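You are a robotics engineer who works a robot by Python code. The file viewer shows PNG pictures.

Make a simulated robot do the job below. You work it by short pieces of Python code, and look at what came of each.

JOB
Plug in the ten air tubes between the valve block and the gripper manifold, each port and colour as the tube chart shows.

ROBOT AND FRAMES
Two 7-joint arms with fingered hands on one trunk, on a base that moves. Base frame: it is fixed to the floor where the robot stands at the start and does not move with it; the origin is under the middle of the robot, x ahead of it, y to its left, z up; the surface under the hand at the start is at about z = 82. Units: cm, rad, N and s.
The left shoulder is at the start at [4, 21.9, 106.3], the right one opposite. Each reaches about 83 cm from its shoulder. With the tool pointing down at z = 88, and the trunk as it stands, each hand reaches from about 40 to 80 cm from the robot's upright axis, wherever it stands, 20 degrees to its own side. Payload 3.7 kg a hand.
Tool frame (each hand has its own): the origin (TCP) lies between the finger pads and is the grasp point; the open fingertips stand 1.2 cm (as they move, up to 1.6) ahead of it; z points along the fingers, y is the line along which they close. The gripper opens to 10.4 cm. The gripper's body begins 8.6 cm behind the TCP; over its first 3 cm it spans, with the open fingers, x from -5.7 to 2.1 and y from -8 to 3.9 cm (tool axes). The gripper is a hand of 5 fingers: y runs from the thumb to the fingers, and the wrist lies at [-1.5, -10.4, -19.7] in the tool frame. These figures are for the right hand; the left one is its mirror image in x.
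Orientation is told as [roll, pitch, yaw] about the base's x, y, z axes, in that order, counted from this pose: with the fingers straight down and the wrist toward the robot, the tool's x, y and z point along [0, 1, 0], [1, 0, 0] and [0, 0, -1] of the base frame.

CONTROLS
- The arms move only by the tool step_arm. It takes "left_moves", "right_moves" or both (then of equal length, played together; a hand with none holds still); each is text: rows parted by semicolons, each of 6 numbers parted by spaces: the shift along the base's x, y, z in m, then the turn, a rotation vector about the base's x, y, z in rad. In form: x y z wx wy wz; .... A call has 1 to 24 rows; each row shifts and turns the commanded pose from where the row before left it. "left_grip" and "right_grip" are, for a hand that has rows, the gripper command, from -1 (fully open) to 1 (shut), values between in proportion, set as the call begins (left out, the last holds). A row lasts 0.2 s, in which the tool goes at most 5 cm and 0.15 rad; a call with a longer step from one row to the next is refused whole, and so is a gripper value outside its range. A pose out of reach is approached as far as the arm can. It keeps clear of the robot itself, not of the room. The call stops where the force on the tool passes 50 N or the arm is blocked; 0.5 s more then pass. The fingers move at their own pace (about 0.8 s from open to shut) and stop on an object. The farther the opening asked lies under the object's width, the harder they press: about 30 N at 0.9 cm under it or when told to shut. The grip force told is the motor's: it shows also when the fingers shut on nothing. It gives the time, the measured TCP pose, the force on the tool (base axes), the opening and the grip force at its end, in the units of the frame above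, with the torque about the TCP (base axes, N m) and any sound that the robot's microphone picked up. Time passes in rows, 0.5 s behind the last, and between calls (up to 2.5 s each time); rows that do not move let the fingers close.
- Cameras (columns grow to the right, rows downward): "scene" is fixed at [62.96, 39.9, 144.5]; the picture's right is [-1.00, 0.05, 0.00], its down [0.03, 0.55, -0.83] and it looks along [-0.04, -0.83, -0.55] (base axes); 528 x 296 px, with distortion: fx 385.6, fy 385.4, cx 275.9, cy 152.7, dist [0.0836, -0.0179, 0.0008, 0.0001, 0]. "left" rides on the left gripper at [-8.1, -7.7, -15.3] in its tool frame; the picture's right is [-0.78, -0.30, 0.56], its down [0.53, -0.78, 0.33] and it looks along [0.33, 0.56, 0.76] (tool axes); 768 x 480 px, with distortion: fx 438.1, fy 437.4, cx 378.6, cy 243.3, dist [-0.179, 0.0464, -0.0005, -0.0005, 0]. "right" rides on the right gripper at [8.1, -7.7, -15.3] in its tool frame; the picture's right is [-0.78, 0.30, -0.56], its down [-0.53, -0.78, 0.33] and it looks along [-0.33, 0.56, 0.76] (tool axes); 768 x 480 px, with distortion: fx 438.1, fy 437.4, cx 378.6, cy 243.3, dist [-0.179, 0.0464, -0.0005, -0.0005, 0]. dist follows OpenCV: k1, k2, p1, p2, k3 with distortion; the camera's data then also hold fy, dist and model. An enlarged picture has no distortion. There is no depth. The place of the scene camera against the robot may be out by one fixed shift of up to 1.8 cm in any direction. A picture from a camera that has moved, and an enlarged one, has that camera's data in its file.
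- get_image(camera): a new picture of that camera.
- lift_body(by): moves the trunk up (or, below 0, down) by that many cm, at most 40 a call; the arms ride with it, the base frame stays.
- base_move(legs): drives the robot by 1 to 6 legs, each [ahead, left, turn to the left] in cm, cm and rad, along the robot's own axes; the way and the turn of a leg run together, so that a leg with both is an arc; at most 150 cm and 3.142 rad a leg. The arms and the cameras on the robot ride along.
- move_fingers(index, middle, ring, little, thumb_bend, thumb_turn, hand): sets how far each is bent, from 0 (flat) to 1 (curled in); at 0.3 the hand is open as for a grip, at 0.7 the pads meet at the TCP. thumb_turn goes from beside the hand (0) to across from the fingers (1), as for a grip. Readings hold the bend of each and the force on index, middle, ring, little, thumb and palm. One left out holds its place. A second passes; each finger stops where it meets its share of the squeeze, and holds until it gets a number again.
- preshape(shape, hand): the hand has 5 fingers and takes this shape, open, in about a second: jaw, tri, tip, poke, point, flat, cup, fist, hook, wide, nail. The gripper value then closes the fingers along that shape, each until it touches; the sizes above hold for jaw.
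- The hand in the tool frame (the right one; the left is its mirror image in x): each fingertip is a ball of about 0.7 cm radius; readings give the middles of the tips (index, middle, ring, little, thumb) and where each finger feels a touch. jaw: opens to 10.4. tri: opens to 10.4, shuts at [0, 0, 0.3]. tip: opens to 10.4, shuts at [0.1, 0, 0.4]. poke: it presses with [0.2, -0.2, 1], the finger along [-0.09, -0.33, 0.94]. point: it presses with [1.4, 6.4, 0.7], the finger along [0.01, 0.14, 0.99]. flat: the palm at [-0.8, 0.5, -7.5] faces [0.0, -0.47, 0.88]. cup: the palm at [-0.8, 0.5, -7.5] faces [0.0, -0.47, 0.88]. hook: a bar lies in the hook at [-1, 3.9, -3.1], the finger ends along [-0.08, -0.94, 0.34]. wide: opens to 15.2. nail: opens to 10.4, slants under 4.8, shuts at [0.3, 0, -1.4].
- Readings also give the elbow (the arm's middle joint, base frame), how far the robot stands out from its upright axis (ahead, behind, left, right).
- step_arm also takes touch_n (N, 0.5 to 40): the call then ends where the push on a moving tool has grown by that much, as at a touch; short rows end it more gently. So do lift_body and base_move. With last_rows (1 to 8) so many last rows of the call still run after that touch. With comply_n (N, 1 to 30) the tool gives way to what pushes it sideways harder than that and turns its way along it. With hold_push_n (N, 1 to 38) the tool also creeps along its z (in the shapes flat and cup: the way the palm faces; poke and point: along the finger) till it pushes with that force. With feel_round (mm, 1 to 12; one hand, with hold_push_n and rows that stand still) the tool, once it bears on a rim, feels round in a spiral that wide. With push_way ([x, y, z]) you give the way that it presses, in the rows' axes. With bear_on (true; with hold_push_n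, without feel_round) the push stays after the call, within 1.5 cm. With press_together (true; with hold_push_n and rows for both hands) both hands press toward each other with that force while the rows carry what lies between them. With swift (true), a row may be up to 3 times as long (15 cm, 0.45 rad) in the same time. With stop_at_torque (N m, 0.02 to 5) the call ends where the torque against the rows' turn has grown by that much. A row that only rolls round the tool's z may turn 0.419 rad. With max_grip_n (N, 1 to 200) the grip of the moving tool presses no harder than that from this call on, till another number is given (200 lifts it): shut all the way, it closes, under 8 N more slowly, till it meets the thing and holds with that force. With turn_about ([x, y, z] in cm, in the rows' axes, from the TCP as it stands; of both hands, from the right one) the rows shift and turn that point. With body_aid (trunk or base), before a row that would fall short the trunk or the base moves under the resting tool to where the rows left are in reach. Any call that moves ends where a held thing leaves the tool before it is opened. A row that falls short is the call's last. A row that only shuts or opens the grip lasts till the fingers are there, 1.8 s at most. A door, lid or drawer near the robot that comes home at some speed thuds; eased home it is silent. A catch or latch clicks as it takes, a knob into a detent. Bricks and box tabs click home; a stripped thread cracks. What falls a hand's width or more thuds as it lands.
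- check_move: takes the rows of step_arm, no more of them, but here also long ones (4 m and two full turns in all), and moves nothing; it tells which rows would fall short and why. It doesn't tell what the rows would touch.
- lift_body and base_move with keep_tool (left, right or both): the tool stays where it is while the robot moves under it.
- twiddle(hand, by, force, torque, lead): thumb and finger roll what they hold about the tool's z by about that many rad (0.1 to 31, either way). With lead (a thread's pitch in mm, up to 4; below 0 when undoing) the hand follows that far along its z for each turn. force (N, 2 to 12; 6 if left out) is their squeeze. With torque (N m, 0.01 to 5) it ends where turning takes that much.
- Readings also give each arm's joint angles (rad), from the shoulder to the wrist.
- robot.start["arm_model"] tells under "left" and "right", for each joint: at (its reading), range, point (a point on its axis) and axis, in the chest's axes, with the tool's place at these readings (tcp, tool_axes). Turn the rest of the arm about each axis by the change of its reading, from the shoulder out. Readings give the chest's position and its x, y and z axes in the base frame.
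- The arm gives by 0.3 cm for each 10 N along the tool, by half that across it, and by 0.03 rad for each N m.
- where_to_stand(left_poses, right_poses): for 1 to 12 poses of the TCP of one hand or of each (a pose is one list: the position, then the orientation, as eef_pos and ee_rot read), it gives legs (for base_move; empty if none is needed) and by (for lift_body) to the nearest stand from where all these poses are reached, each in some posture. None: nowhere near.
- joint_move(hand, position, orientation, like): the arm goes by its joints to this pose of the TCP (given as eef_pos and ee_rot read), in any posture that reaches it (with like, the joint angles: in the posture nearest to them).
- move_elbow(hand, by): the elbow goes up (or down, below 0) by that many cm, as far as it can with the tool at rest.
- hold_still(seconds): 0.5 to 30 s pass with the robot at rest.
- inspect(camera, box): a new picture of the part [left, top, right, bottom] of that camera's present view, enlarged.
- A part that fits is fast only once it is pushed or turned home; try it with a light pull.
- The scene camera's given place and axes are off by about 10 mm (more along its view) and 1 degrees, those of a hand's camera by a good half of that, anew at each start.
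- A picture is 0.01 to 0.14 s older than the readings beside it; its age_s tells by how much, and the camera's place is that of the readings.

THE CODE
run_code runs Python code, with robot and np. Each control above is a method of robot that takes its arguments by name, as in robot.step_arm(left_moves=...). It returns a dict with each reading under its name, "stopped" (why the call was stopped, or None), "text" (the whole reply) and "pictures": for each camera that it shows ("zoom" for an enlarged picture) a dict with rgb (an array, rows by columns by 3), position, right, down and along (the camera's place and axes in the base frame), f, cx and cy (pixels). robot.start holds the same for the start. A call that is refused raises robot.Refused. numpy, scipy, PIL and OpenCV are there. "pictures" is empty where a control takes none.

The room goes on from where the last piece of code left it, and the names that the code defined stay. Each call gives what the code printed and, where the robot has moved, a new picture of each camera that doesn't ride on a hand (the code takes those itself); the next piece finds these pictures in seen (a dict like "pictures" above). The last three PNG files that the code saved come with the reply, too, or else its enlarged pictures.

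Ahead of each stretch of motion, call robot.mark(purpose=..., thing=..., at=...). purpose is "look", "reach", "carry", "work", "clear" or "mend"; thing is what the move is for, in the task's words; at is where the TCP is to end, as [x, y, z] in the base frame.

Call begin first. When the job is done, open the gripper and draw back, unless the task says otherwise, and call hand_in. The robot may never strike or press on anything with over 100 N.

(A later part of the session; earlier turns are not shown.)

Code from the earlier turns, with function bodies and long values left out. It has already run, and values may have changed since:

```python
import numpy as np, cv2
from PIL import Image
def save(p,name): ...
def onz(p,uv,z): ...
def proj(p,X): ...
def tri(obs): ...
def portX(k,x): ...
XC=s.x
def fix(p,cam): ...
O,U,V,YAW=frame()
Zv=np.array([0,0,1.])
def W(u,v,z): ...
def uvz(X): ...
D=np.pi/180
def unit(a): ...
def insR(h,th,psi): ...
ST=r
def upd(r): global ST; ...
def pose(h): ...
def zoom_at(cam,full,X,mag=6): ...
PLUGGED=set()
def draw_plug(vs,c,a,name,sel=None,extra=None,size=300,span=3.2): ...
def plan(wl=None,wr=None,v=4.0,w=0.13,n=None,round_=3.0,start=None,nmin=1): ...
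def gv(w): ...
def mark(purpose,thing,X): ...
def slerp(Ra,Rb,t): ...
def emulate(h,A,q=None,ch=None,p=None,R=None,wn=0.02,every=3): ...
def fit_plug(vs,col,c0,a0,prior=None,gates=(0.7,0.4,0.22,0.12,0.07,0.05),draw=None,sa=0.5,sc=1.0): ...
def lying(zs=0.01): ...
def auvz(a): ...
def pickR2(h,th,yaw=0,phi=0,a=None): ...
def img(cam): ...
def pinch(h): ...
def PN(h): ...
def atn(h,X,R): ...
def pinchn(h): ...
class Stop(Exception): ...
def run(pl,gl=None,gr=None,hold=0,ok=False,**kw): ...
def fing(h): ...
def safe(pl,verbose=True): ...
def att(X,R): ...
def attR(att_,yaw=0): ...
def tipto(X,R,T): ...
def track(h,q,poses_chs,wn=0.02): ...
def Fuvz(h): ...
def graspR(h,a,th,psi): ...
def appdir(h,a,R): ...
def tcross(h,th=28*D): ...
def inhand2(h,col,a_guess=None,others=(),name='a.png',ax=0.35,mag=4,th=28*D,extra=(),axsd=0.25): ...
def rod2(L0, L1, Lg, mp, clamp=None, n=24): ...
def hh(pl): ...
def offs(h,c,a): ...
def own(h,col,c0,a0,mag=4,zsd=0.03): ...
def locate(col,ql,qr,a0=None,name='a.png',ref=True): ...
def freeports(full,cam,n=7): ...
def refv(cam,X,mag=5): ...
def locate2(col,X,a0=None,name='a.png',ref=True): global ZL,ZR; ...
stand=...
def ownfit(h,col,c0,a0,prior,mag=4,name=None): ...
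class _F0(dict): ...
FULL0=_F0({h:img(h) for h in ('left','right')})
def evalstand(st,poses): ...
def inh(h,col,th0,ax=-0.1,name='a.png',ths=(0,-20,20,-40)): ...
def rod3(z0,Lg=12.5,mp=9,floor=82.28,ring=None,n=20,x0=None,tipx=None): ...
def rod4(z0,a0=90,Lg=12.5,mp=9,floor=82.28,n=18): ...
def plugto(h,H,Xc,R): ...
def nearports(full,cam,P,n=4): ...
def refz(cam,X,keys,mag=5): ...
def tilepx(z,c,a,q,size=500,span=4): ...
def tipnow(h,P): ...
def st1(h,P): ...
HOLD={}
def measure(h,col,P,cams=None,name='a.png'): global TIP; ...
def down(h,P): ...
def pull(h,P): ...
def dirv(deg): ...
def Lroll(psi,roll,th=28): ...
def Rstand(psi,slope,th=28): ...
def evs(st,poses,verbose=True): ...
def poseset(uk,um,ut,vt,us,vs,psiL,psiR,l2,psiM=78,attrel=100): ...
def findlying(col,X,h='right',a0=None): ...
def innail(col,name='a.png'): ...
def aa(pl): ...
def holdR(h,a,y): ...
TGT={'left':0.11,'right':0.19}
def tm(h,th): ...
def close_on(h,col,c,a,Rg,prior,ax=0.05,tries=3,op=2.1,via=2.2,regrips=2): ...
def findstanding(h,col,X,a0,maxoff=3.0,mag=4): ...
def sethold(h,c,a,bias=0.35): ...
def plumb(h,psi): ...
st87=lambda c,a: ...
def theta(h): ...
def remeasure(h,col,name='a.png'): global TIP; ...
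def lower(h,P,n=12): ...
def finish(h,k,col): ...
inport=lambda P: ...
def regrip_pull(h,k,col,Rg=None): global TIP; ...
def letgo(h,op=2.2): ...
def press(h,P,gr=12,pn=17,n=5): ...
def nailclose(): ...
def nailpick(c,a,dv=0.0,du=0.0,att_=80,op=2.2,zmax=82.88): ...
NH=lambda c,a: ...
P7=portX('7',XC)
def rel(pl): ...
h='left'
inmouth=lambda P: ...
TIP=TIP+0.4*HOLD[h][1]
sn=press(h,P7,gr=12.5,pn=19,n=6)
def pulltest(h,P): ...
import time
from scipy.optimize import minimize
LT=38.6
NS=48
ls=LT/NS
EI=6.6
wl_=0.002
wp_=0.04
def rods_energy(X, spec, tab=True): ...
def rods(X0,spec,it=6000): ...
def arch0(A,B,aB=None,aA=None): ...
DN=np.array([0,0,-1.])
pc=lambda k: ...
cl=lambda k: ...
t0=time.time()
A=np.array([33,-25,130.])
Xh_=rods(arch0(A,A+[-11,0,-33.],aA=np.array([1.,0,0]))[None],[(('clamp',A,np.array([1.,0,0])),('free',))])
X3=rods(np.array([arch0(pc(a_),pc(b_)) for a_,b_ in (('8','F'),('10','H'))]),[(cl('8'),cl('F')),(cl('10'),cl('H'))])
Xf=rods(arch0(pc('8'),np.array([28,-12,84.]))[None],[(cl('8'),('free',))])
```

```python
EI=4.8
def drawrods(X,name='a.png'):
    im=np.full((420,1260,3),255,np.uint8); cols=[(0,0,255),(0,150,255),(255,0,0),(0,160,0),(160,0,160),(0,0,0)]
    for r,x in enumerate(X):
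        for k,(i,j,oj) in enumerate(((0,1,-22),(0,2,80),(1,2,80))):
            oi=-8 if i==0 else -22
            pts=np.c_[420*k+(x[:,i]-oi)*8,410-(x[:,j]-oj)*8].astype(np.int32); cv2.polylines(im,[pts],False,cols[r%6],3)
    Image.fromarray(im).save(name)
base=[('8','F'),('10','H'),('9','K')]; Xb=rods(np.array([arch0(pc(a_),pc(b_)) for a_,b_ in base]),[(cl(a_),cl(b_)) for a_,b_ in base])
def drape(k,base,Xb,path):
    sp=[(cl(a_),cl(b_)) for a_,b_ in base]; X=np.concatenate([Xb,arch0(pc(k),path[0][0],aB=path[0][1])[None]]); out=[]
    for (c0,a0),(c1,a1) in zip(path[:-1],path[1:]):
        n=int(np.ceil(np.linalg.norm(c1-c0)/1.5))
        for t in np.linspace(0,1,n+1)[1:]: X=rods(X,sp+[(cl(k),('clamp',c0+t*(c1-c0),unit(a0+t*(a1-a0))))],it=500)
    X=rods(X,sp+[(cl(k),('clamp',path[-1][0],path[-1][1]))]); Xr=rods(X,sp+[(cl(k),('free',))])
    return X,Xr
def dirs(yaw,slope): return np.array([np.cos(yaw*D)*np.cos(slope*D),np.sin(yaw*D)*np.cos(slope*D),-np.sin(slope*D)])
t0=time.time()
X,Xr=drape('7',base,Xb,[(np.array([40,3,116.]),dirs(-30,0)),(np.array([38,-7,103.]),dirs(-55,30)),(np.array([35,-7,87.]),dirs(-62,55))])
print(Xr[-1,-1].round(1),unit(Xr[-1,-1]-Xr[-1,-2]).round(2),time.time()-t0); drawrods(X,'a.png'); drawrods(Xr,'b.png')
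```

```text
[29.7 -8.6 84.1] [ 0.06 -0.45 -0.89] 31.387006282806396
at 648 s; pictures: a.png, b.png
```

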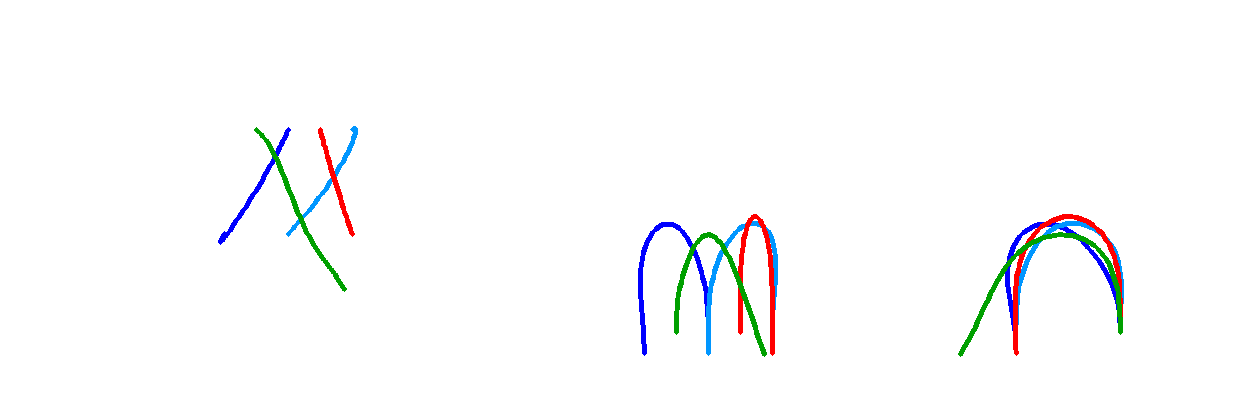

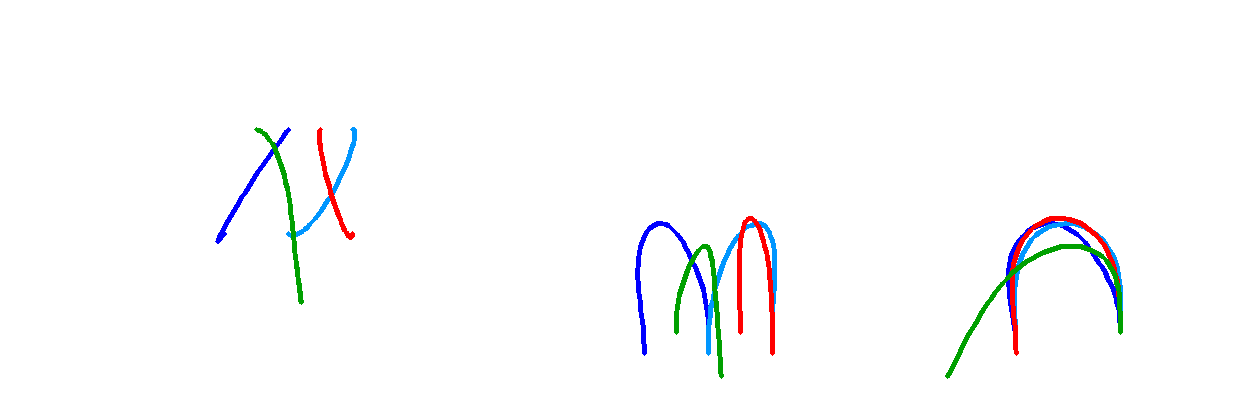

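```python
PJ=portX('J',XC); H=HOLD['right']=NH(*innail('blue'))
wr=[plugto('right',H,W(38,-7,107),attR(102,-52)),plugto('right',H,W(33.5,-8.5,94),attR(118,-72)),plugto('right',H,W(31,-6.5,85.2),attR(125,-82))]
pl=plan(wr=wr,v=3.0,round_=5); print(safe(pl))
ap=dirs(-83,63); ap=ap[0]*U+ap[1]*V+ap[2]*Zv
for psi in (70,80,90):
  for th in (27,35):
    Rg=graspR('right',ap,th*D,psi*D); Ri=insR('right',th*D,psi*D)
    p2=plan(wr=wr+[att(W(30,-7.5,84.2),Rg)],v=4); o=emulate('right',p2['right'],every=0); e1=max(x[2] for x in o); q1=o[-1][0].round(2)
    p2=plan(wr=wr+[att(W(30,-7.5,84.2),Rg),att(PJ+1.3*Zv,Ri)],v=4); o=emulate('right',p2['right'],every=0); e2=max(x[2] for x in o)
    cam=uvz(att(W(30,-7.5,84.2),Rg)[0]+Rg@[8.1,-7.7,-15.3])
    print(psi,th,round(e1,2),q1,round(e2,2),o[-1][0].round(2),cam.round(1))
print(robot.start['arm_model']['right']['range'])
```

```text
nail hold: tool c [ 0.11 -0.24 -1.05] ahead of balls 0.34 a [-0.99  0.06 -0.12] {'n': [162], 'rms': [0.016], 'sd_tip': 0.207}
right rows 14 arm clr wafer/table [ 4.1 11.1] hand clr wafer/chart/tent [ 8.6 22.4 16.5] err 0.0 q [ 1.12  0.21 -1.65  1.53  0.32 -1.69  2.79] elbow [ 47. -34. 106.]
True
70 27 0.0 [ 1.24  0.08 -1.56  1.22  0.8  -1.75  2.16] 0.0 [ 1.21  0.2  -1.55  1.35  0.45 -1.49  2.38] [ 21.7  -1.8 100.6]
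70 35 0.0 [ 1.21  0.16 -1.55  1.37  0.72 -1.71  2.29] 0.0 [ 1.15  0.26 -1.53  1.44  0.3  -1.45  2.48] [ 22.4  -3.9 101.6]
80 27 0.0 [ 1.23 -0.   -1.56  1.11  0.78 -1.84  2.25] 0.0 [ 1.22  0.12 -1.54  1.25  0.47 -1.6   2.49] [ 21.4  -0.7 100.1]
80 35 0.0 [ 1.2   0.07 -1.55  1.27  0.69 -1.82  2.38] 0.0 [ 1.15  0.17 -1.52  1.35  0.32 -1.58  2.6 ] [ 21.8  -2.9 101. ]
90 27 0.0 [ 1.22 -0.09 -1.55  0.97  0.76 -1.91  2.32] 0.0 [ 1.22  0.02 -1.53  1.12  0.49 -1.69  2.59] [21.3  0.3 99.5]
90 35 0.0 [ 1.19 -0.02 -1.55  1.14  0.67 -1.91  2.46] 0.0 [ 1.15  0.07 -1.51  1.22  0.34 -1.69  2.69] [ 21.3  -1.9 100.5]
[[-1.15192, 2.96706], [-0.40143, 2.56563], [-2.56563, 2.56563], [0.03491, 2.51327], [-2.86234, 2.86234], [-2.00713, 2.00713], [-3.00197, 3.00197]]
at 648 s; pictures: scene, a.png
```

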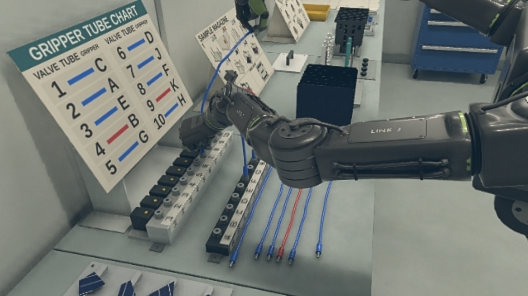

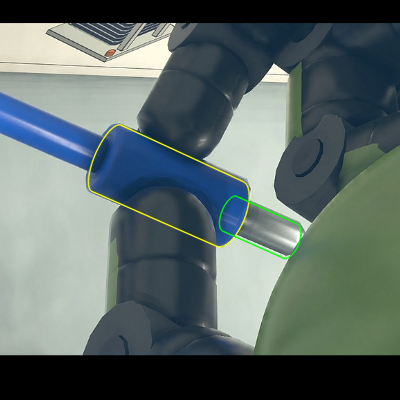

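```python
mark('clear','plug in valve port 7',W(10,6,99))
wl=letgo('left',2.2); wl=wl+[att(W(9,5,99),insR('left',27*D,14*D))]
p,R=pose('right')
wr=[plugto('right',H,W(40,-3,114),attR(92,-42)),plugto('right',H,W(38,-7,107),attR(103,-54)),plugto('right',H,W(33.5,-8.5,95),attR(117,-70))]
pl=plan(wl=wl,wr=wr,v=2.8,round_=4); print(safe(pl),aa(pl))
mark('carry','second plug of 7-J to the front of port J',W(31,-6.5,85.2))
if safe(pl,verbose=False): run(pl)
fing('right'); FULL0['right']=img('right'); save(FULL0['right'],'b.png')
```

```text
left rows 12 arm clr wafer/table [29.8 19.9] hand clr wafer/chart/tent [24.7  4.6 27. ] err 0.0 q [ 1.29  0.87 -1.29  1.74  0.81 -1.13  1.61] elbow [-24. -23. 114.]
right rows 12 arm clr wafer/table [10.7 22.4] hand clr wafer/chart/tent [ 8.7 22.8 16.8] err 0.0 q [ 1.43  0.4  -1.7   1.82  0.66 -1.67  2.58] elbow [ 53. -34. 115.]
True (10.8, 8)
right tips [[0.43, 0.83, -1.26], [0.14, -1.17, -1.54]] F [9.6, 0.1, 0.0, 0.0, 8.9, 0.0] touch [[0.1, 0.26, -0.95], None, None, None, [0.16, -0.71, -1.13]] pinch [33.79 -8.44 95.36] touch z [np.float64(94.93), np.float64(95.12)]
at 653 s; pictures: scene, b.png
```

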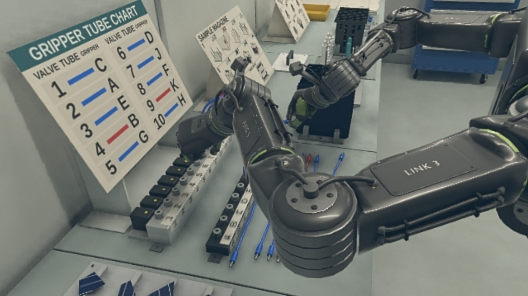

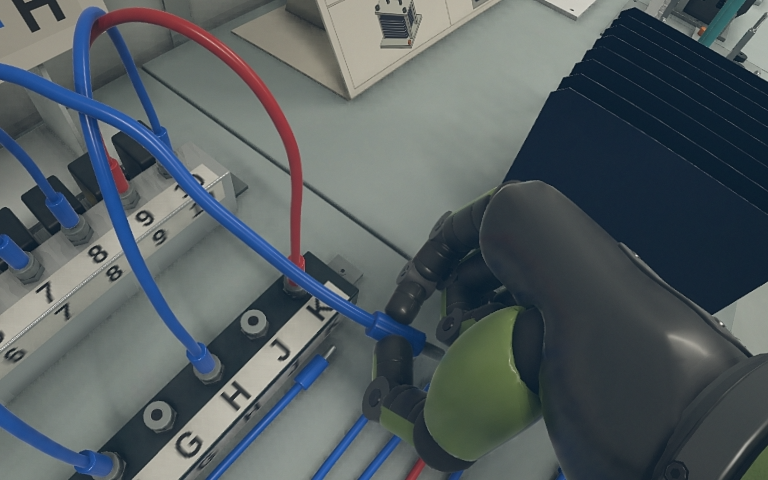

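```python
f=fix(FULL0['right'],'right'); print([uvz(onz(f,q,82.3)).round(1) for q in [(316,478),(340,445),(362,420),(215,478),(290,395)]])
H=HOLD['right']=NH(*innail('blue'))
pl=plan(wr=[plugto('right',H,W(30.8,-6.9,85.3),attR(122,-80))],v=2.2); print(safe(pl))
```

```text
[array([27.6, -9.2, 82.3]), array([30.2, -9. , 82.3]), array([32.4, -9.1, 82.3]), array([23.5, -4.4, 82.3]), array([30.6, -4.3, 82.3])]
nail hold: tool c [ 0.11 -0.2  -0.95] ahead of balls 0.45 a [-0.99  0.03 -0.12] {'n': [166], 'rms': [0.019], 'sd_tip': 0.204}
right rows 6 arm clr wafer/table [ 4.4 11.9] hand clr wafer/chart/tent [10.5 25.5 25.2] err 0.0 q [ 1.11  0.23 -1.62  1.54  0.34 -1.69  2.71] elbow [ 48. -34. 106.]
True
at 653 s; pictures: scene, a.png
```

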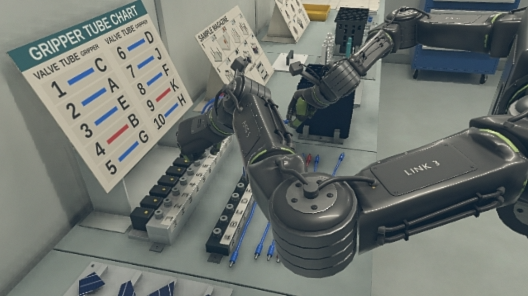

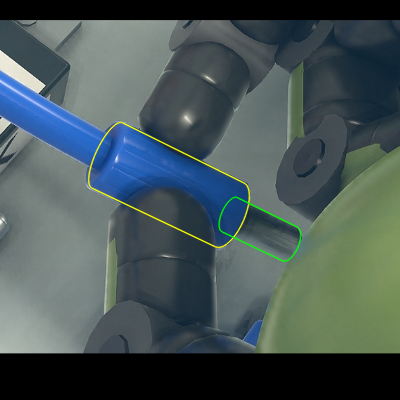

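```python
h='right'; Rr=attR(122,-80)
pl=plan(wr=[plugto(h,H,W(30.8,-6.5,84.8),Rr)],v=2.2); run(pl,touch_n=None) if False else run(pl)
print(Fuvz(h).round(1)); fing(h)
run({h:np.zeros((2,6))},gr=gv(2.6),max_grip_n=5)
Rg=graspR(h,ap,32*D,80*D); b=appdir(h,ap,Rg); p,R=pose(h)
Xp=W(30.3,-7.3,84.2)-4.0*b-2.0*ap
pl=plan(wr=[(p-2.5*R[:,2],R),att(Xp,Rg)],v=2.0,round_=1.5); print(safe(pl),uvz(Xp))
mark('reach','second plug of 7-J',W(30.3,-7.3,84.2)); run(pl)
FULL0['right']=img('right'); save(FULL0['right'],'b.png')
```

```text
[ 0.8  0.9 -0.1]
right tips [[0.43, 0.83, -1.26], [0.14, -1.17, -1.54]] F [10.1, 0.0, 0.1, 0.1, 9.2, 0.0] touch [[0.1, 0.34, -0.94], None, None, None, [0.22, -0.63, -1.1]] pinch [31.15 -6.62 85.04] touch z [np.float64(84.61), np.float64(84.81)]
right rows 7 arm clr wafer/table [ 4.9 11.9] hand clr wafer/chart/tent [13.  25.2 26.5] err 0.0 q [ 1.24  0.14 -1.52  1.41  0.76 -1.94  2.38] elbow [ 45. -32. 110.]
True [30.808 -9.91  87.796]
at 659 s; pictures: scene, b.png
```

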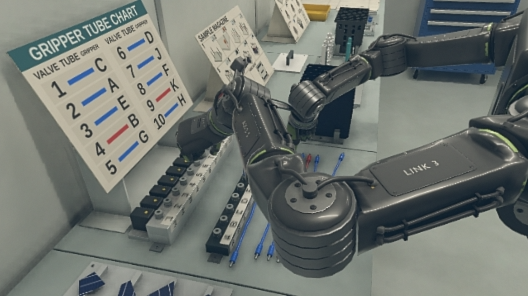

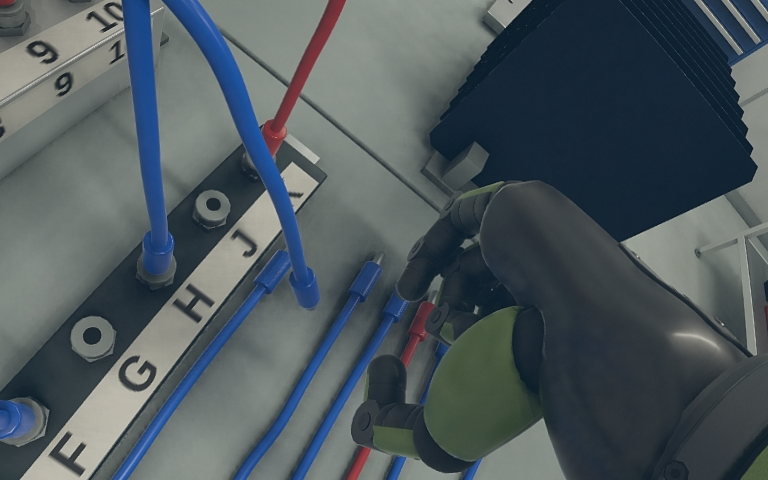

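```python
upd(robot.preshape(shape='tip',hand='right'))
FULL0['right']=img('right'); FULL0['left']=img('left'); save(FULL0['left'],'b.png')
X=onz(fix(FULL0['right'],'right'),[305,288],84.3); print(uvz(X))
c,a=findstanding('right','blue',X,dirs(-83,75)@np.array([U,V,Zv]))
z1=fix(zoom_at('right',FULL0['right'],c,6),'right'); c4,a4,inf=fit_plug([z1],'blue',c,a,sa=0.25,sc=1.5); print('free fit',uvz(c4).round(2),auvz(a4).round(2),inf); draw_plug([z1],c4,a4,'a.png',size=500,span=3)
```

```text
[32.248 -6.105 84.3  ]
standing [32.47 -6.14 84.  ] [-0.03 -0.58 -0.82] {'n': [84], 'rms': [0.022], 'sd_tip': 0.088}
free fit [31.05 -5.83 87.06] [ 0.16 -0.43 -0.89] {'n': [177], 'rms': [0.013], 'sd_tip': 0.397}
at 660 s; pictures: scene, b.png, c.png, a.png
```

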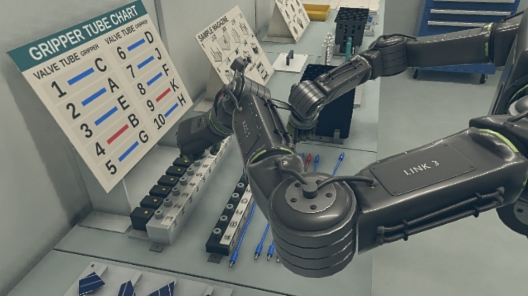

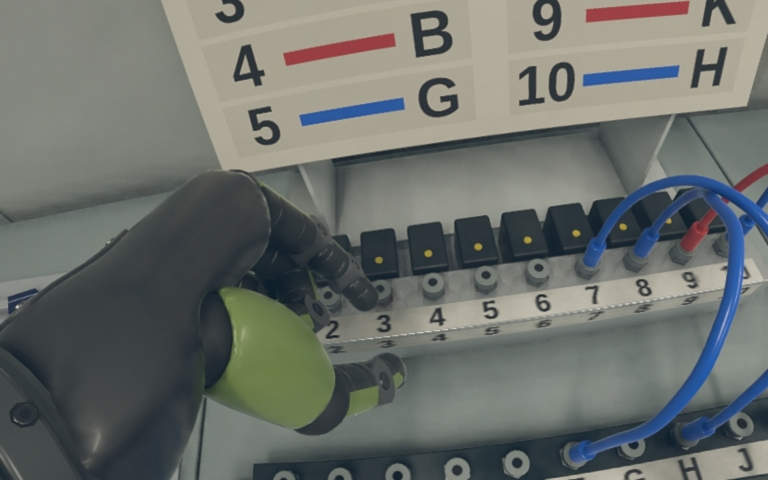

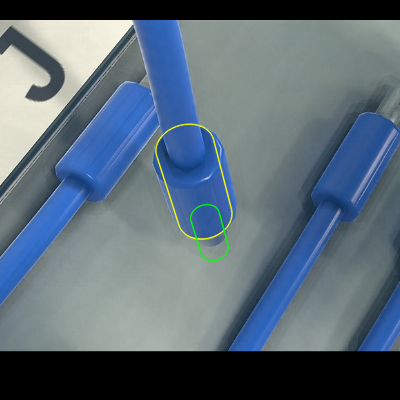

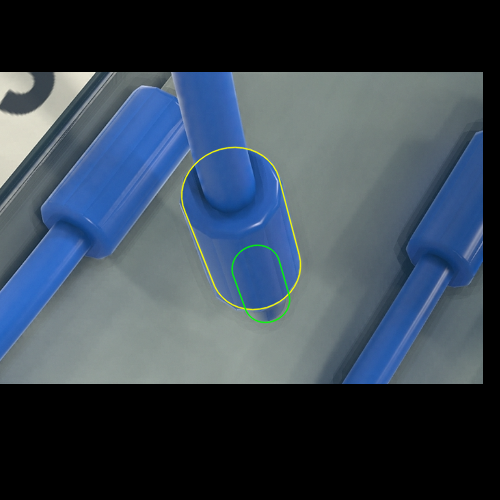

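```python
c,a=c4,a4; Rg=graspR(h,a,34*D,77*D); b=appdir(h,a,Rg)
G=c-0.1*a-TGT[h]*b
pl=plan(wr=[att(G-2.0*b,Rg)],v=1.5,nmin=4); print(safe(pl),uvz(G-2.0*b),pinch(h))
run(pl,gr=gv(2.6),hold=1)
z2=fix(zoom_at('right',FULL0['right'],c,6),'right'); c5,a5,inf=fit_plug([z1,z2],'blue',c,a,sa=0.25,sc=1.5); print('two views',uvz(c5).round(2),auvz(a5).round(2),inf,np.linalg.norm(z1['position']-z2['position'])); draw_plug([z1,z2],c5,a5,'a.png',size=450,span=3)
```

```text
right rows 4 arm clr wafer/table [ 7.5 18.9] hand clr wafer/chart/tent [13.1 24.6 26.2] err 0.0 q [ 1.33  0.12 -1.65  1.38  0.78 -1.84  2.35] elbow [ 45. -31. 112.]
True [31.472 -7.687 88.147] [30.85  -9.843 88.041]
two views [31.52 -5.94 85.99] [ 0.12 -0.49 -0.87] {'n': [109, 76], 'rms': [0.017, 0.03], 'sd_tip': 0.182} 1.3275107573779787
at 662 s; pictures: scene, a.png
```

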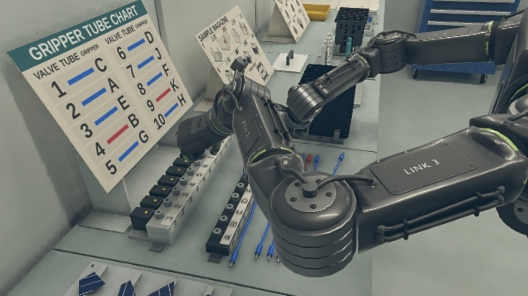

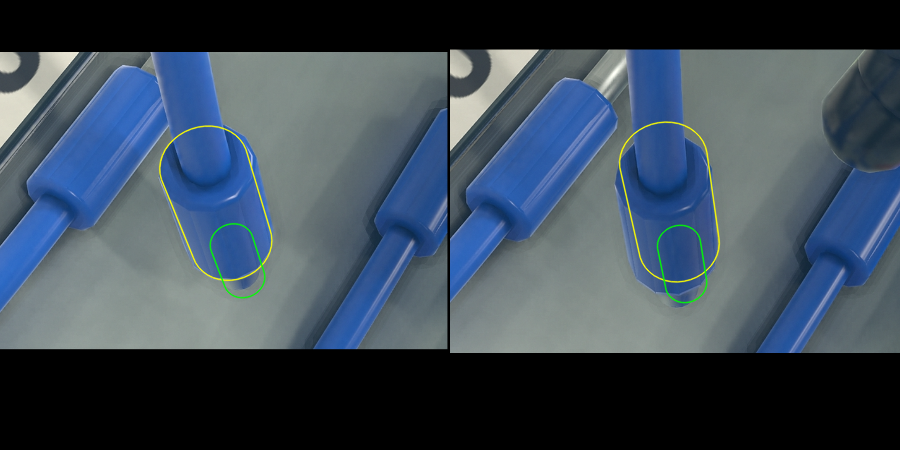

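```python
R_=[]
for z in (z1,z2):
    cc,aa_,inf=fit_plug([z],'blue',c4,a4,sa=0.25,sc=1.5,gates=(0.6,0.4,0.25,0.15,0.1,0.06,0.05)); print(uvz(cc).round(2),auvz(aa_).round(2),inf); R_.append((cc,aa_))
print(uvz(tri([(z1,proj(z1,R_[0][0])[0]),(z2,proj(z2,R_[1][0])[0])])[0]))
draw_plug([z2],*R_[1],'a.png',size=500,span=3)
```

```text
[30.91 -5.8  87.35] [ 0.17 -0.42 -0.89] {'n': [177], 'rms': [0.012], 'sd_tip': 0.396}
[30.63 -5.81 87.37] [ 0.18 -0.41 -0.89] {'n': [178], 'rms': [0.008], 'sd_tip': 0.394}
[32.349 -6.223 84.188]
at 662 s; pictures: a.png
```

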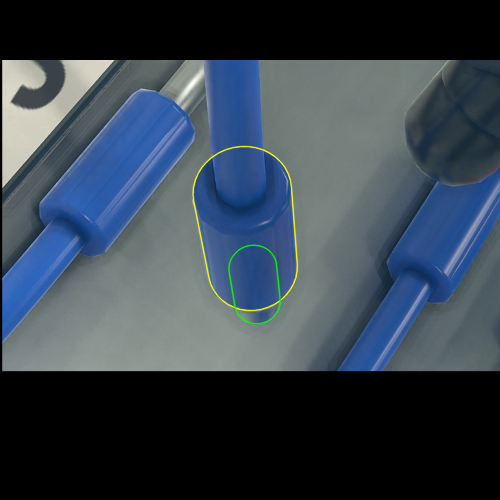

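```python
Q=[]
for z in (z1,z2):
    cc,aa_,inf=fit_plug([z],'blue',W(32.8,-4.2,82.57),U,sa=0.25,sc=1.5); print('lying',uvz(cc).round(2),auvz(aa_).round(2),inf); Q.append(cc)
print(uvz(tri([(z1,proj(z1,Q[0])[0]),(z2,proj(z2,Q[1])[0])])[0]))
for i in range(2):
    z3=fix(zoom_at('right',FULL0['right'],c,6),'right'); cc,aa_,inf=fit_plug([z3],'blue',*R_[1],sa=0.25,sc=1.5); print(uvz(cc).round(2),auvz(aa_).round(2),inf)
print(upd(robot.hold_still(seconds=0.5))['time_s']) if False else None
```

```text
lying [32.49 -4.36 83.16] [ 1.   -0.   -0.07] {'n': [163], 'rms': [0.007], 'sd_tip': 0.303}
lying [32.27 -4.4  83.07] [ 1.   -0.01 -0.06] {'n': [180], 'rms': [0.007], 'sd_tip': 0.314}
[34.041 -4.524 79.615]
[30.61 -5.81 87.41] [ 0.18 -0.41 -0.89] {'n': [178], 'rms': [0.009], 'sd_tip': 0.394}
[30.61 -5.81 87.4 ] [ 0.18 -0.41 -0.89] {'n': [180], 'rms': [0.009], 'sd_tip': 0.394}
at 662 s; pictures: 1496_zoom.png, 1497_zoom.png
```

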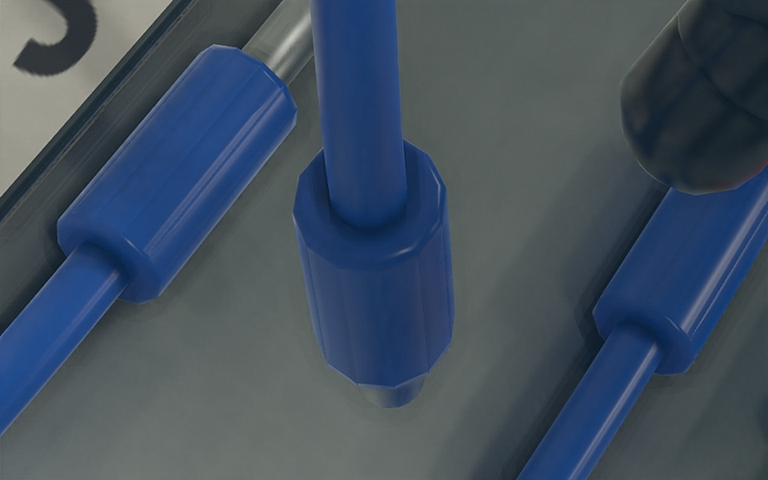

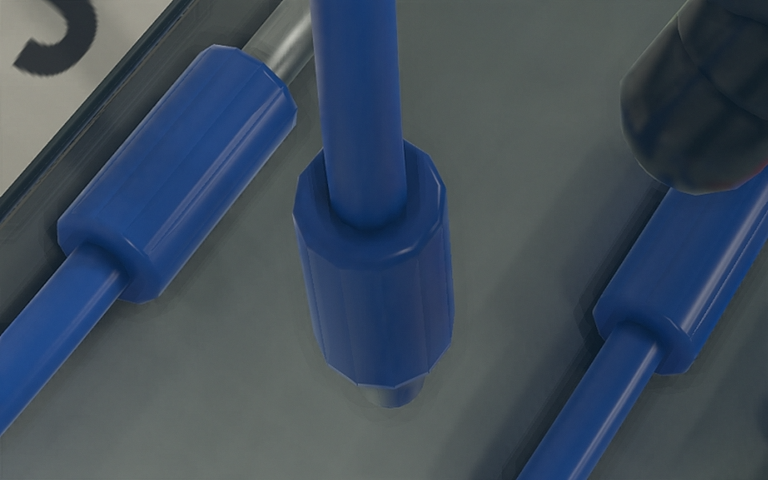

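```python
hang=lambda z0:(lambda c,a:np.r_[(c[2]-z0)/0.02])
c,a,inf=ownfit(h,'blue',cc,aa_,hang(86.9)); print(uvz(c),auvz(a))
Rg=graspR(h,a,34*D,77*D)
cR,aR=close_on(h,'blue',c,a,Rg,hang(86.9),op=2.1,via=0)
```

```text
[30.878 -5.875 86.901] [ 0.158 -0.427 -0.89 ]
662.9 offs [-0.05  0.25 -0.1 ] [30.91 -5.86 86.9 ] [ 0.15 -0.43 -0.89] [166]
663.4 offs [ 0.12  0.14 -0.09] [31.   -5.88 86.9 ] [ 0.15 -0.44 -0.89] [166]
664.5 3.5 grip 3.8 2.8 open 1.02 (-0.03, 0.29) [0.2  0.97 0.42] [-0.08 -1.22  0.34]
665.2 8 grip 3.1 7.3 open 0.68 (0.0, 0.2) [0.2  0.97 0.42] [-0.03 -1.03  0.32]
right c [30.93 -5.69 87.06] a [ 0.23 -0.38 -0.9 ] tool c [ 0.28 -0.09  0.46] axial -0.03 cross 0.21 theta 32.3 skew 3.9 [86]
post [-0.1   0.27 -0.09] [0.13, 0.1] False
666.6 offs [ 0.1   0.19 -0.13] [30.93 -5.85 86.9 ] [ 0.15 -0.44 -0.89] [176]
667.3 offs [ 0.03  0.04 -0.09] [30.81 -5.84 86.9 ] [ 0.05 -0.49 -0.87] [159]
668.4 3.5 grip 3.5 3.5 open 0.86 (-0.04, 0.24) [0.06 0.96 0.4 ] [-0.04 -1.2   0.22]
669.1 8 grip 3.5 7.0 open 0.88 (-0.11, 0.09) [0.06 0.96 0.4 ] [ 0.05 -1.06  0.26]
669.7 8 grip 3.1 3.3 open 0.73 (-0.01, 0.09) [0.06 0.96 0.4 ] [ 0.04 -1.16  0.3 ]
right c [30.74 -5.73 87.01] a [ 0.21 -0.4  -0.89] tool c [ 0.15 -0.14  0.38] axial -0.03 cross 0.1 theta 33.1 skew 2.7 [90]
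post [-0.1   0.13 -0.14] [0.1, -0.01, 0.04] False
671.4 offs [ 0.16 -0.09  0.04] [31.01 -6.   86.9 ] [-0.03 -0.53 -0.85] [169]
672.0 offs [0.09 0.03 0.01] [30.97 -5.96 86.9 ] [-0.   -0.52 -0.85] [166]
673.3 3.5 grip 3.6 3.9 open 0.59 (-0.08, 0.18) [0.09 1.04 0.35] [ 0.   -1.18  0.28]
674.0 8 grip 7.4 7.9 open 0.36 (-0.07, 0.2) [0.06 1.03 0.47] [-0.02 -1.11  0.24]
674.5 8 grip 8.1 8.0 open 0.35 (-0.06, 0.16) [0.06 1.03 0.47] [-0.02 -1.11  0.24]
right c [30.81 -5.8  87.04] a [ 0.2  -0.41 -0.89] tool c [ 0.13 -0.07  0.33] axial -0.08 cross 0.08 theta 33.7 skew 2.2 [83]
post [-0.13  0.08 -0.07] [0.05, 0.07, 0.05] True
hold [ 0.01 -0.06  0.52]
at 675 s; pictures: scene, a.png, b.png
```

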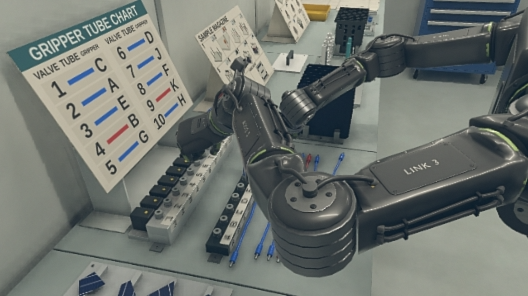

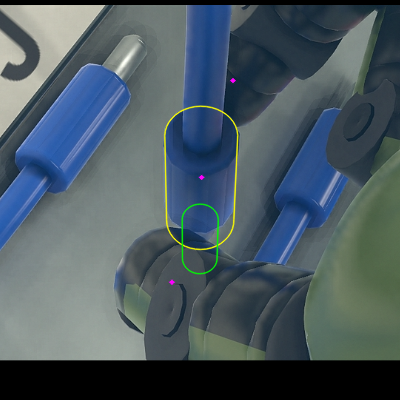

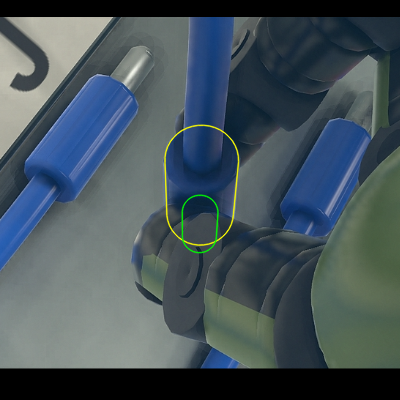

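```python
HOLD[h]=(HOLD[h][0]-0.1*HOLD[h][1],HOLD[h][1]); TIP=HOLD[h][0]+2.1*HOLD[h][1]; RJ=plumb(h,83); p,R=pose(h)
pl=plan(wr=[tipto(PJ+1.7*Zv-3.0*V-0.3*U,slerp(R,RJ,0.6),TIP),tipto(PJ+1.3*Zv,RJ,TIP)],v=1.5,w=0.1,round_=1.5); print(safe(pl))
mark('carry','second plug of 7-J to port J',PJ+3.4*Zv); run(pl,hold=1); st1(h,PJ)
cr=remeasure(h,'blue'); print(tipnow(h,PJ))
FULL0['right']=img('right'); save(FULL0['right'],'b.png')
```

```text
right rows 7 arm clr wafer/table [ 5.6 16.9] hand clr wafer/chart/tent [12.2 19.3 21.9] err 0.0 q [ 1.21  0.17 -1.52  1.35  0.42 -1.62  2.61] elbow [ 46. -32. 109.]
True
676.4 tip [0.05 0.05 1.35] F [ 0.5 -0.8 -0.5] grip 8.1 [7.9, 0.0, 0.0, 0.0, 8.0, 0.0] (-0.14, 0.19) x 0.06 -0.02
right c [32.1   0.05 89.34] a [-0.01 -0.   -1.  ] tool c [ 0.14 -0.05  0.3 ] axial -0.11 cross 0.07 theta 33.5 skew 1.7 [80]
   cross 0.06 grip 8.1
[0.02 0.04 1.35]
at 676 s; pictures: scene, a.png, b.png
```

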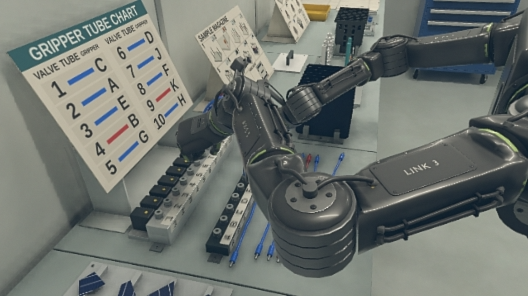

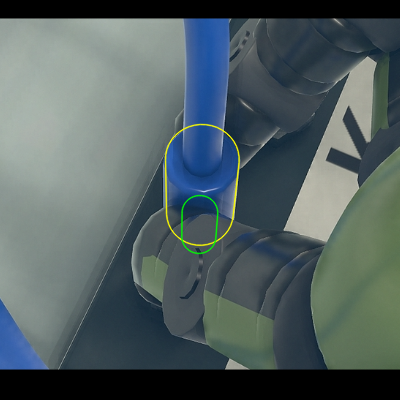

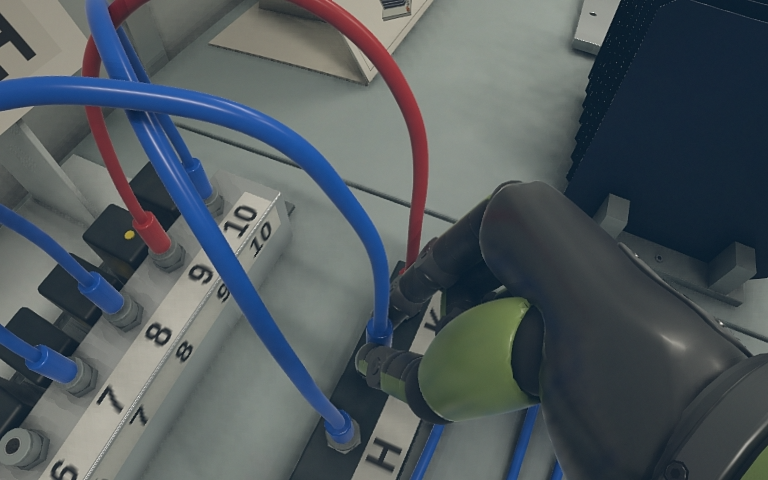

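```python
mark('work','plug into port J',PJ+1.4*Zv)
zt=lower(h,PJ); print(zt)
if zt<=0.15:
    sn=press(h,PJ,gr=12,pn=18,n=6); print('snap',sn)
    if sn: print(pulltest(h,PJ))
```

```text
hover [-0.04 -0.13  0.57] [-0.2 -1.5 -0.2]
["stopped in row 6 (right hand): the force on the tool changed by as much as was asked; the commanded pose now lies on the row's line, as far along as the tool got"]
678.6 tip [ 0.03 -0.06 -0.09] F [ 0.8 -0.1 -1. ] grip 8.0 [7.9, 0.0, 0.0, 0.0, 7.7, 0.0] (-0.1, 0.15) x 0.06 -0.02
-0.09
679.4 tip [ 0.06  0.03 -0.35] F [-0.2  0.1  7.3] grip 10.2 [11.3, 0.0, 0.1, 0.0, 11.3, 0.0] (-0.05, 0.11) x 0.19 0.14
['heard: snap']
680.8 tip [ 0.07 -0.   -0.97] F [-2.  -1.8 14.3] grip 11.8 [13.5, 0.1, 0.0, 0.1, 14.9, 0.0] (-0.06, 0.08) x 0.3 0.16
snap True
682.3 tip [-0.1  -0.09 -0.65] F [-1.2  0.4 -9.1] grip 12.4 [9.4, 0.0, 0.0, 0.1, 10.1, 0.0] (-0.15, 0.2) x 0.21 -0.1
True
at 682 s; pictures: scene
```

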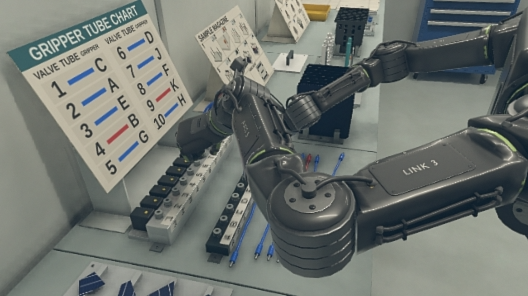

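```python
PLUGGED.add('J')
def nailR(yaw,att_=80): return pickR2('right',att_*D,yaw*D,5*D)
mark('clear','plug in port J',W(32,-6,92))
wp=letgo('right',2.1)
Rh=nailR(0); Xh=W(39.3,-20.5,87.5)
wp=wp+[atn('right',W(35,-14,93),slerp(wp[-1][1],Rh,0.6)),atn('right',Xh,Rh)]
pl=plan(wr=wp,v=3.5); ok=safe(pl); print(ok)
if ok:
    mark('reach','blue tube for 6-D',Xh)
    run(pl); r=upd(robot.preshape(shape='nail',hand='right'))
    FULL0['right']=img('right'); save(FULL0['right'],'b.png')
    c,a,inf=findlying('blue',W(39.3,-20.4,82.57))
```

```text
right rows 16 arm clr wafer/table [ 5.4 15.9] hand clr wafer/chart/tent [ 4.7 20.5 22.5] err 0.0 q [ 1.28  0.86 -1.8   2.19  0.35 -1.24  1.34] elbow [ 63. -46. 113.]
True
lying [ 39.05 -22.79  82.57] [ 0.99 -0.14 -0.  ] {'n': [311], 'rms': [0.018], 'sd_tip': 0.029}
at 690 s; pictures: scene, b.png, a.png
```

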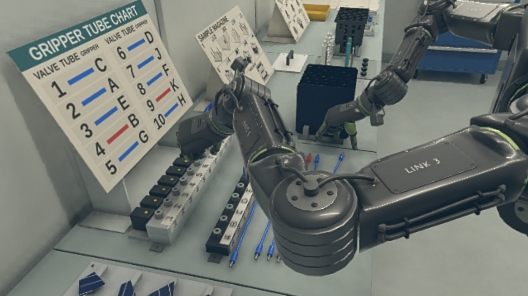

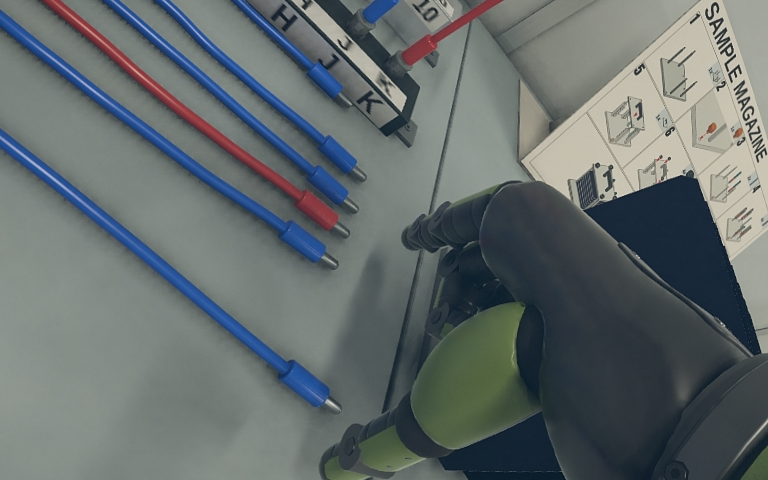

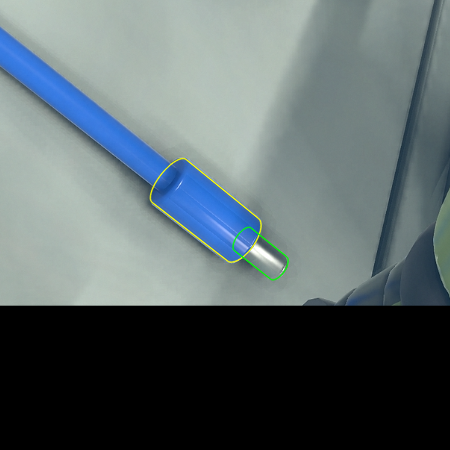

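```python
def nailpick(col,c,a,op=2.1,zmax=82.86,att_=80,dv=0.0):
    h='right'; yaw=np.degrees(np.arctan2(a@V,a@U)); Rp=nailR(yaw,att_)
    pl=plan(wr=[atn(h,np.r_[c[:2],83.6]+dv*Rp[:,1],Rp)],v=1.6,nmin=4)
    if not safe(pl,verbose=False): raise Stop('unsafe')
    run(pl,gr=gv(op),hold=1)
    c,a,inf=ownfit(h,col,c,a,lying(),name='b.png'); p,R=pose(h); pn=p+R@PN(h); e=c-pn; e[2]=0; e=e+(0.06+dv)*unit(R[:,1]*[1,1,0]); print('trim',auvz(e).round(2) if np.linalg.norm(e)>1e-9 else 0,(uvz(c)-uvz(pn)).round(2),inf['n'])
    if inf['n'][0]<60 or np.linalg.norm(e)>0.9: raise Stop('fit?')
    A=np.tile([0,0,-0.0025,0,0,0],(7,1)).astype(float); A[0,:3]=e/100-0.001*Zv
    run({h:A},touch_n=4); print('down',pinchn(h).round(2),ST['right_finger forces'],ST.get('right_touch'),Fuvz(h).round(1))
    if pinchn(h)[2]>zmax: raise Stop('nails high')
    return nailclose(col)
def nailclose(col):
    h='right'; run({h:np.zeros((4,6))},gr=1,max_grip_n=5,hold_push_n=4,push_way=[0,0,-1],ok=True)
    run({h:np.tile([0,0,0.008,0,0,0],(2,1))},ok=True); print('open',ST['right_opening'],'grip',ST['right_grip_force']); fing(h)
    c2,a2=innail(col); HOLD[h]=NH(c2,a2); return c2,a2
c2,a2=nailpick('blue',c,a)
```

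```text
trim [-0.04 -0.01  0.  ] [-0.05 -0.07 -1.02] [203]
["stopped in row 7 (right hand): the force on the tool changed by as much as was asked; the commanded pose now lies on the row's line, as far along as the tool got"]
down [ 38.79 -22.78  82.78] [0.1, 0.1, 0.1, 0.0, 1.2, 0.0] [None, None, None, None, [0.72, -2.19, -0.87]] [-0.3  0.2  1.8]
open 0.64 grip 4.8
right tips [[0.45, 0.81, -1.38], [0.31, -1.25, -1.63]] F [4.5, 0.0, 0.1, 0.1, 4.4, 0.0] touch [[0.47, 0.38, -1.36], None, None, None, [0.28, -0.79, -1.44]] pinch [ 38.86 -22.75  84.01] touch z [np.float64(84.01), np.float64(84.02)]
nail hold: tool c [ 0.33 -0.23 -1.34] ahead of balls 0.16 a [-0.99  0.02  0.14] {'n': [153], 'rms': [0.016], 'sd_tip': 0.127}
at 697 s; pictures: scene, b.png, a.png
```

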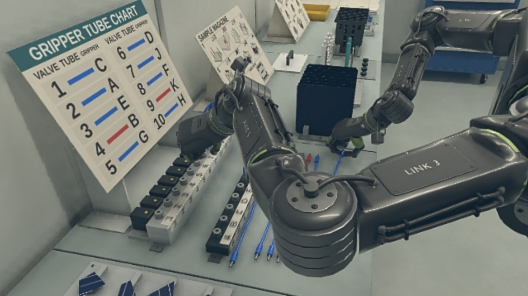

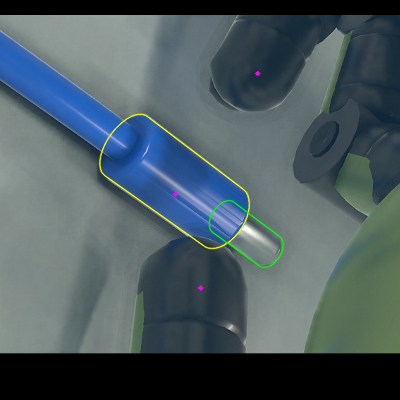

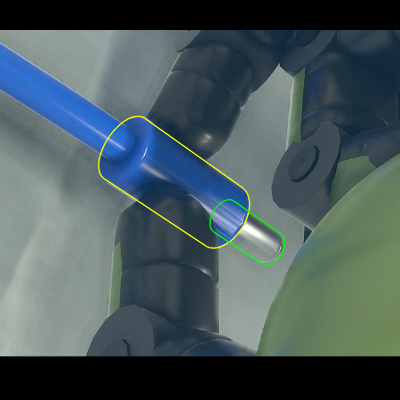

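```python
Rg=graspR('left',-Zv,27*D,10*D)
wr=[atn('right',W(38,-23.5,92),nailR(-7,79)),atn('right',W(33.5,-24.5,116.9),attR(72,0))]
wl=[att(W(13,-4,99),insR('left',27*D,14*D)),att(W(17.5,-16,96),Rg),att(W(18.5,-23.6,89.5),Rg)]
pl=plan(wl=wl,wr=wr,v=2.4,round_=5); ok=safe(pl); print(ok,aa(pl))
if ok:
    mark('carry','blue tube for 6-D',W(33.5,-24.5,117))
    run(pl,gr=1,max_grip_n=9,hold=1); fing('right')
    FULL0['left']=img('left'); save(FULL0['left'],'b.png'); FULL0['right']=img('right')
    c,a=findstanding('left','blue',W(22.8,-24.3,84.35),-Zv)
    z1=fix(zoom_at('left',FULL0['left'],c,6),'left'); c4,a4,inf=fit_plug([z1],'blue',c,a,sa=0.25,sc=1.5); print('free fit',uvz(c4).round(2),auvz(a4).round(2),inf); draw_plug([z1],c4,a4,'a.png',size=400,span=3)
```

```text
left rows 16 arm clr wafer/table [36.3 12.7] hand clr wafer/chart/tent [28.2 15.2 43.6] err 0.0 q [ 0.94  0.59 -1.57  2.43  0.16 -1.76  2.24] elbow [-17. -24. 103.]
right rows 16 arm clr wafer/table [10.1 14.1] hand clr wafer/chart/tent [ 5.2 37.8 33.1] err 0.0 q [ 2.11  0.63 -1.52  2.25  1.44 -1.7   1.22] elbow [ 58. -42. 134.]
True (5.7, 10)
right tips [[0.37, 0.74, -1.28], [0.32, -1.23, -1.66]] F [7.5, 0.0, 0.0, 0.0, 7.3, 0.1] touch [[0.33, 0.48, -1.32], None, None, None, [0.3, -0.72, -1.42]] pinch [ 33.6  -24.6  116.78] touch z [np.float64(116.73), np.float64(116.83)]
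Traceback (most recent call last):
  File "code280", line 9, in <module>
    c,a=findstanding('left','blue',W(22.8,-24.3,84.35),-Zv)
        ~~~~~~~~~~~~^^^^^^^^^^^^^^^^^^^^^^^^^^^^^^^^^^^^^^^
  File "code214", line 2, in findstanding
    z=fix(zoom_at(h,FULL0[h],X,mag),h); S=seed(z,col,X,maxoff); o_=z['position']; S=o_+(S-o_)*(84.3-o_[2])/(S[2]-o_[2])
                                                                                        ~^~~
TypeError: unsupported operand type(s) for -: 'NoneType' and 'float'
at 703 s; pictures: scene, b.png
```

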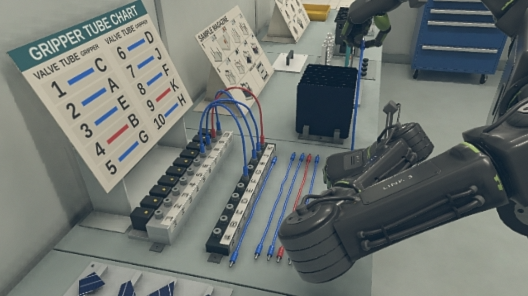

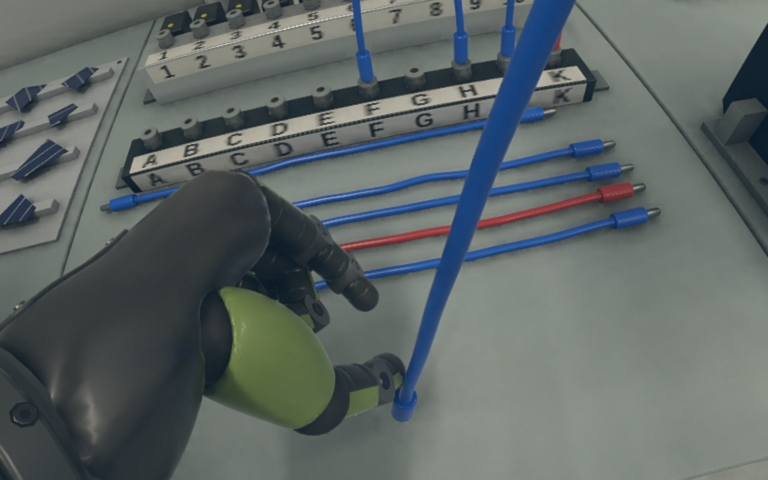

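```python
X=onz(fix(FULL0['left'],'left'),[403,406],84.35); print(uvz(X))
def find2(h,col,X,a0=None):
    z=fix(zoom_at(h,FULL0[h],X,6),h); a0=-Zv if a0 is None else a0
    c,a,inf=fit_plug([z],col,X,a0,prior=stand,sa=0.25); c4,a4,inf4=fit_plug([z],col,c,a,sa=0.25,sc=1.5,gates=(0.4,0.25,0.15,0.1,0.06,0.05))
    print('standing',uvz(c).round(2),auvz(a).round(2),inf,'\nfree',uvz(c4).round(2),auvz(a4).round(2),inf4,'tip z',round((c4+2.1*a4)[2]-0.45,2)); draw_plug([z],c,a,'a.png',size=400,span=3); return c,a,c4,a4
c,a,c4,a4=find2('left','blue',X)
```

```text
[ 18.77  -25.956  84.35 ]
standing [ 18.68 -25.69  84.35] [-0.12  0.12 -0.99] {'n': [80], 'rms': [0.016], 'sd_tip': 0.05} 
free [ 18.76 -25.34  83.7 ] [-0.23 -0.08 -0.97] {'n': [154], 'rms': [0.02], 'sd_tip': 0.793} tip z 81.21
at 706 s; pictures: a.png
```

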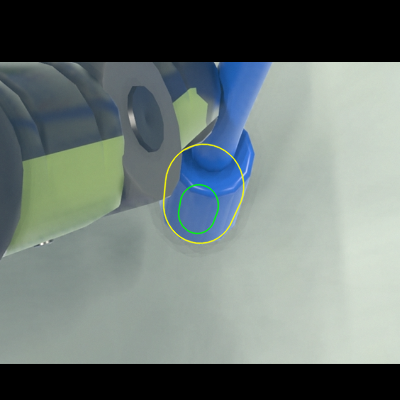

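```python
h='left'; c,a,inf=ownfit(h,'blue',c4+0.6*Zv,a4,stand,name='c.png'); print(uvz(c),auvz(a),inf)
mark('reach','valve-end plug of blue tube 6-D',c)
Rg=graspR('left',unit(a+a4),29*D,10*D)
cL,aL=close_on('left','blue',c,a,Rg,stand,op=2.1,ax=0.15)
```

```text
[ 18.773 -25.292  84.314] [-0.234 -0.084 -0.969] {'n': [1], 'rms': [0.0], 'sd_tip': 1.269}
711.2 offs [ 0.14  0.06 -0.2 ] [ 18.77 -25.29  84.31] [-0.23 -0.08 -0.97] [0]
Traceback (most recent call last):
  File "code282", line 4, in <module>
    cL,aL=close_on('left','blue',c,a,Rg,stand,op=2.1,ax=0.15)
          ~~~~~~~~^^^^^^^^^^^^^^^^^^^^^^^^^^^^^^^^^^^^^^^^^^^
  File "code211", line 13, in close_on
    if inf['n'][0]<40: raise Stop('poor fit')
                       ^^^^^^^^^^^^^^^^^^^^^^
Stop: poor fit
at 711 s; pictures: scene, c.png, a.png
```

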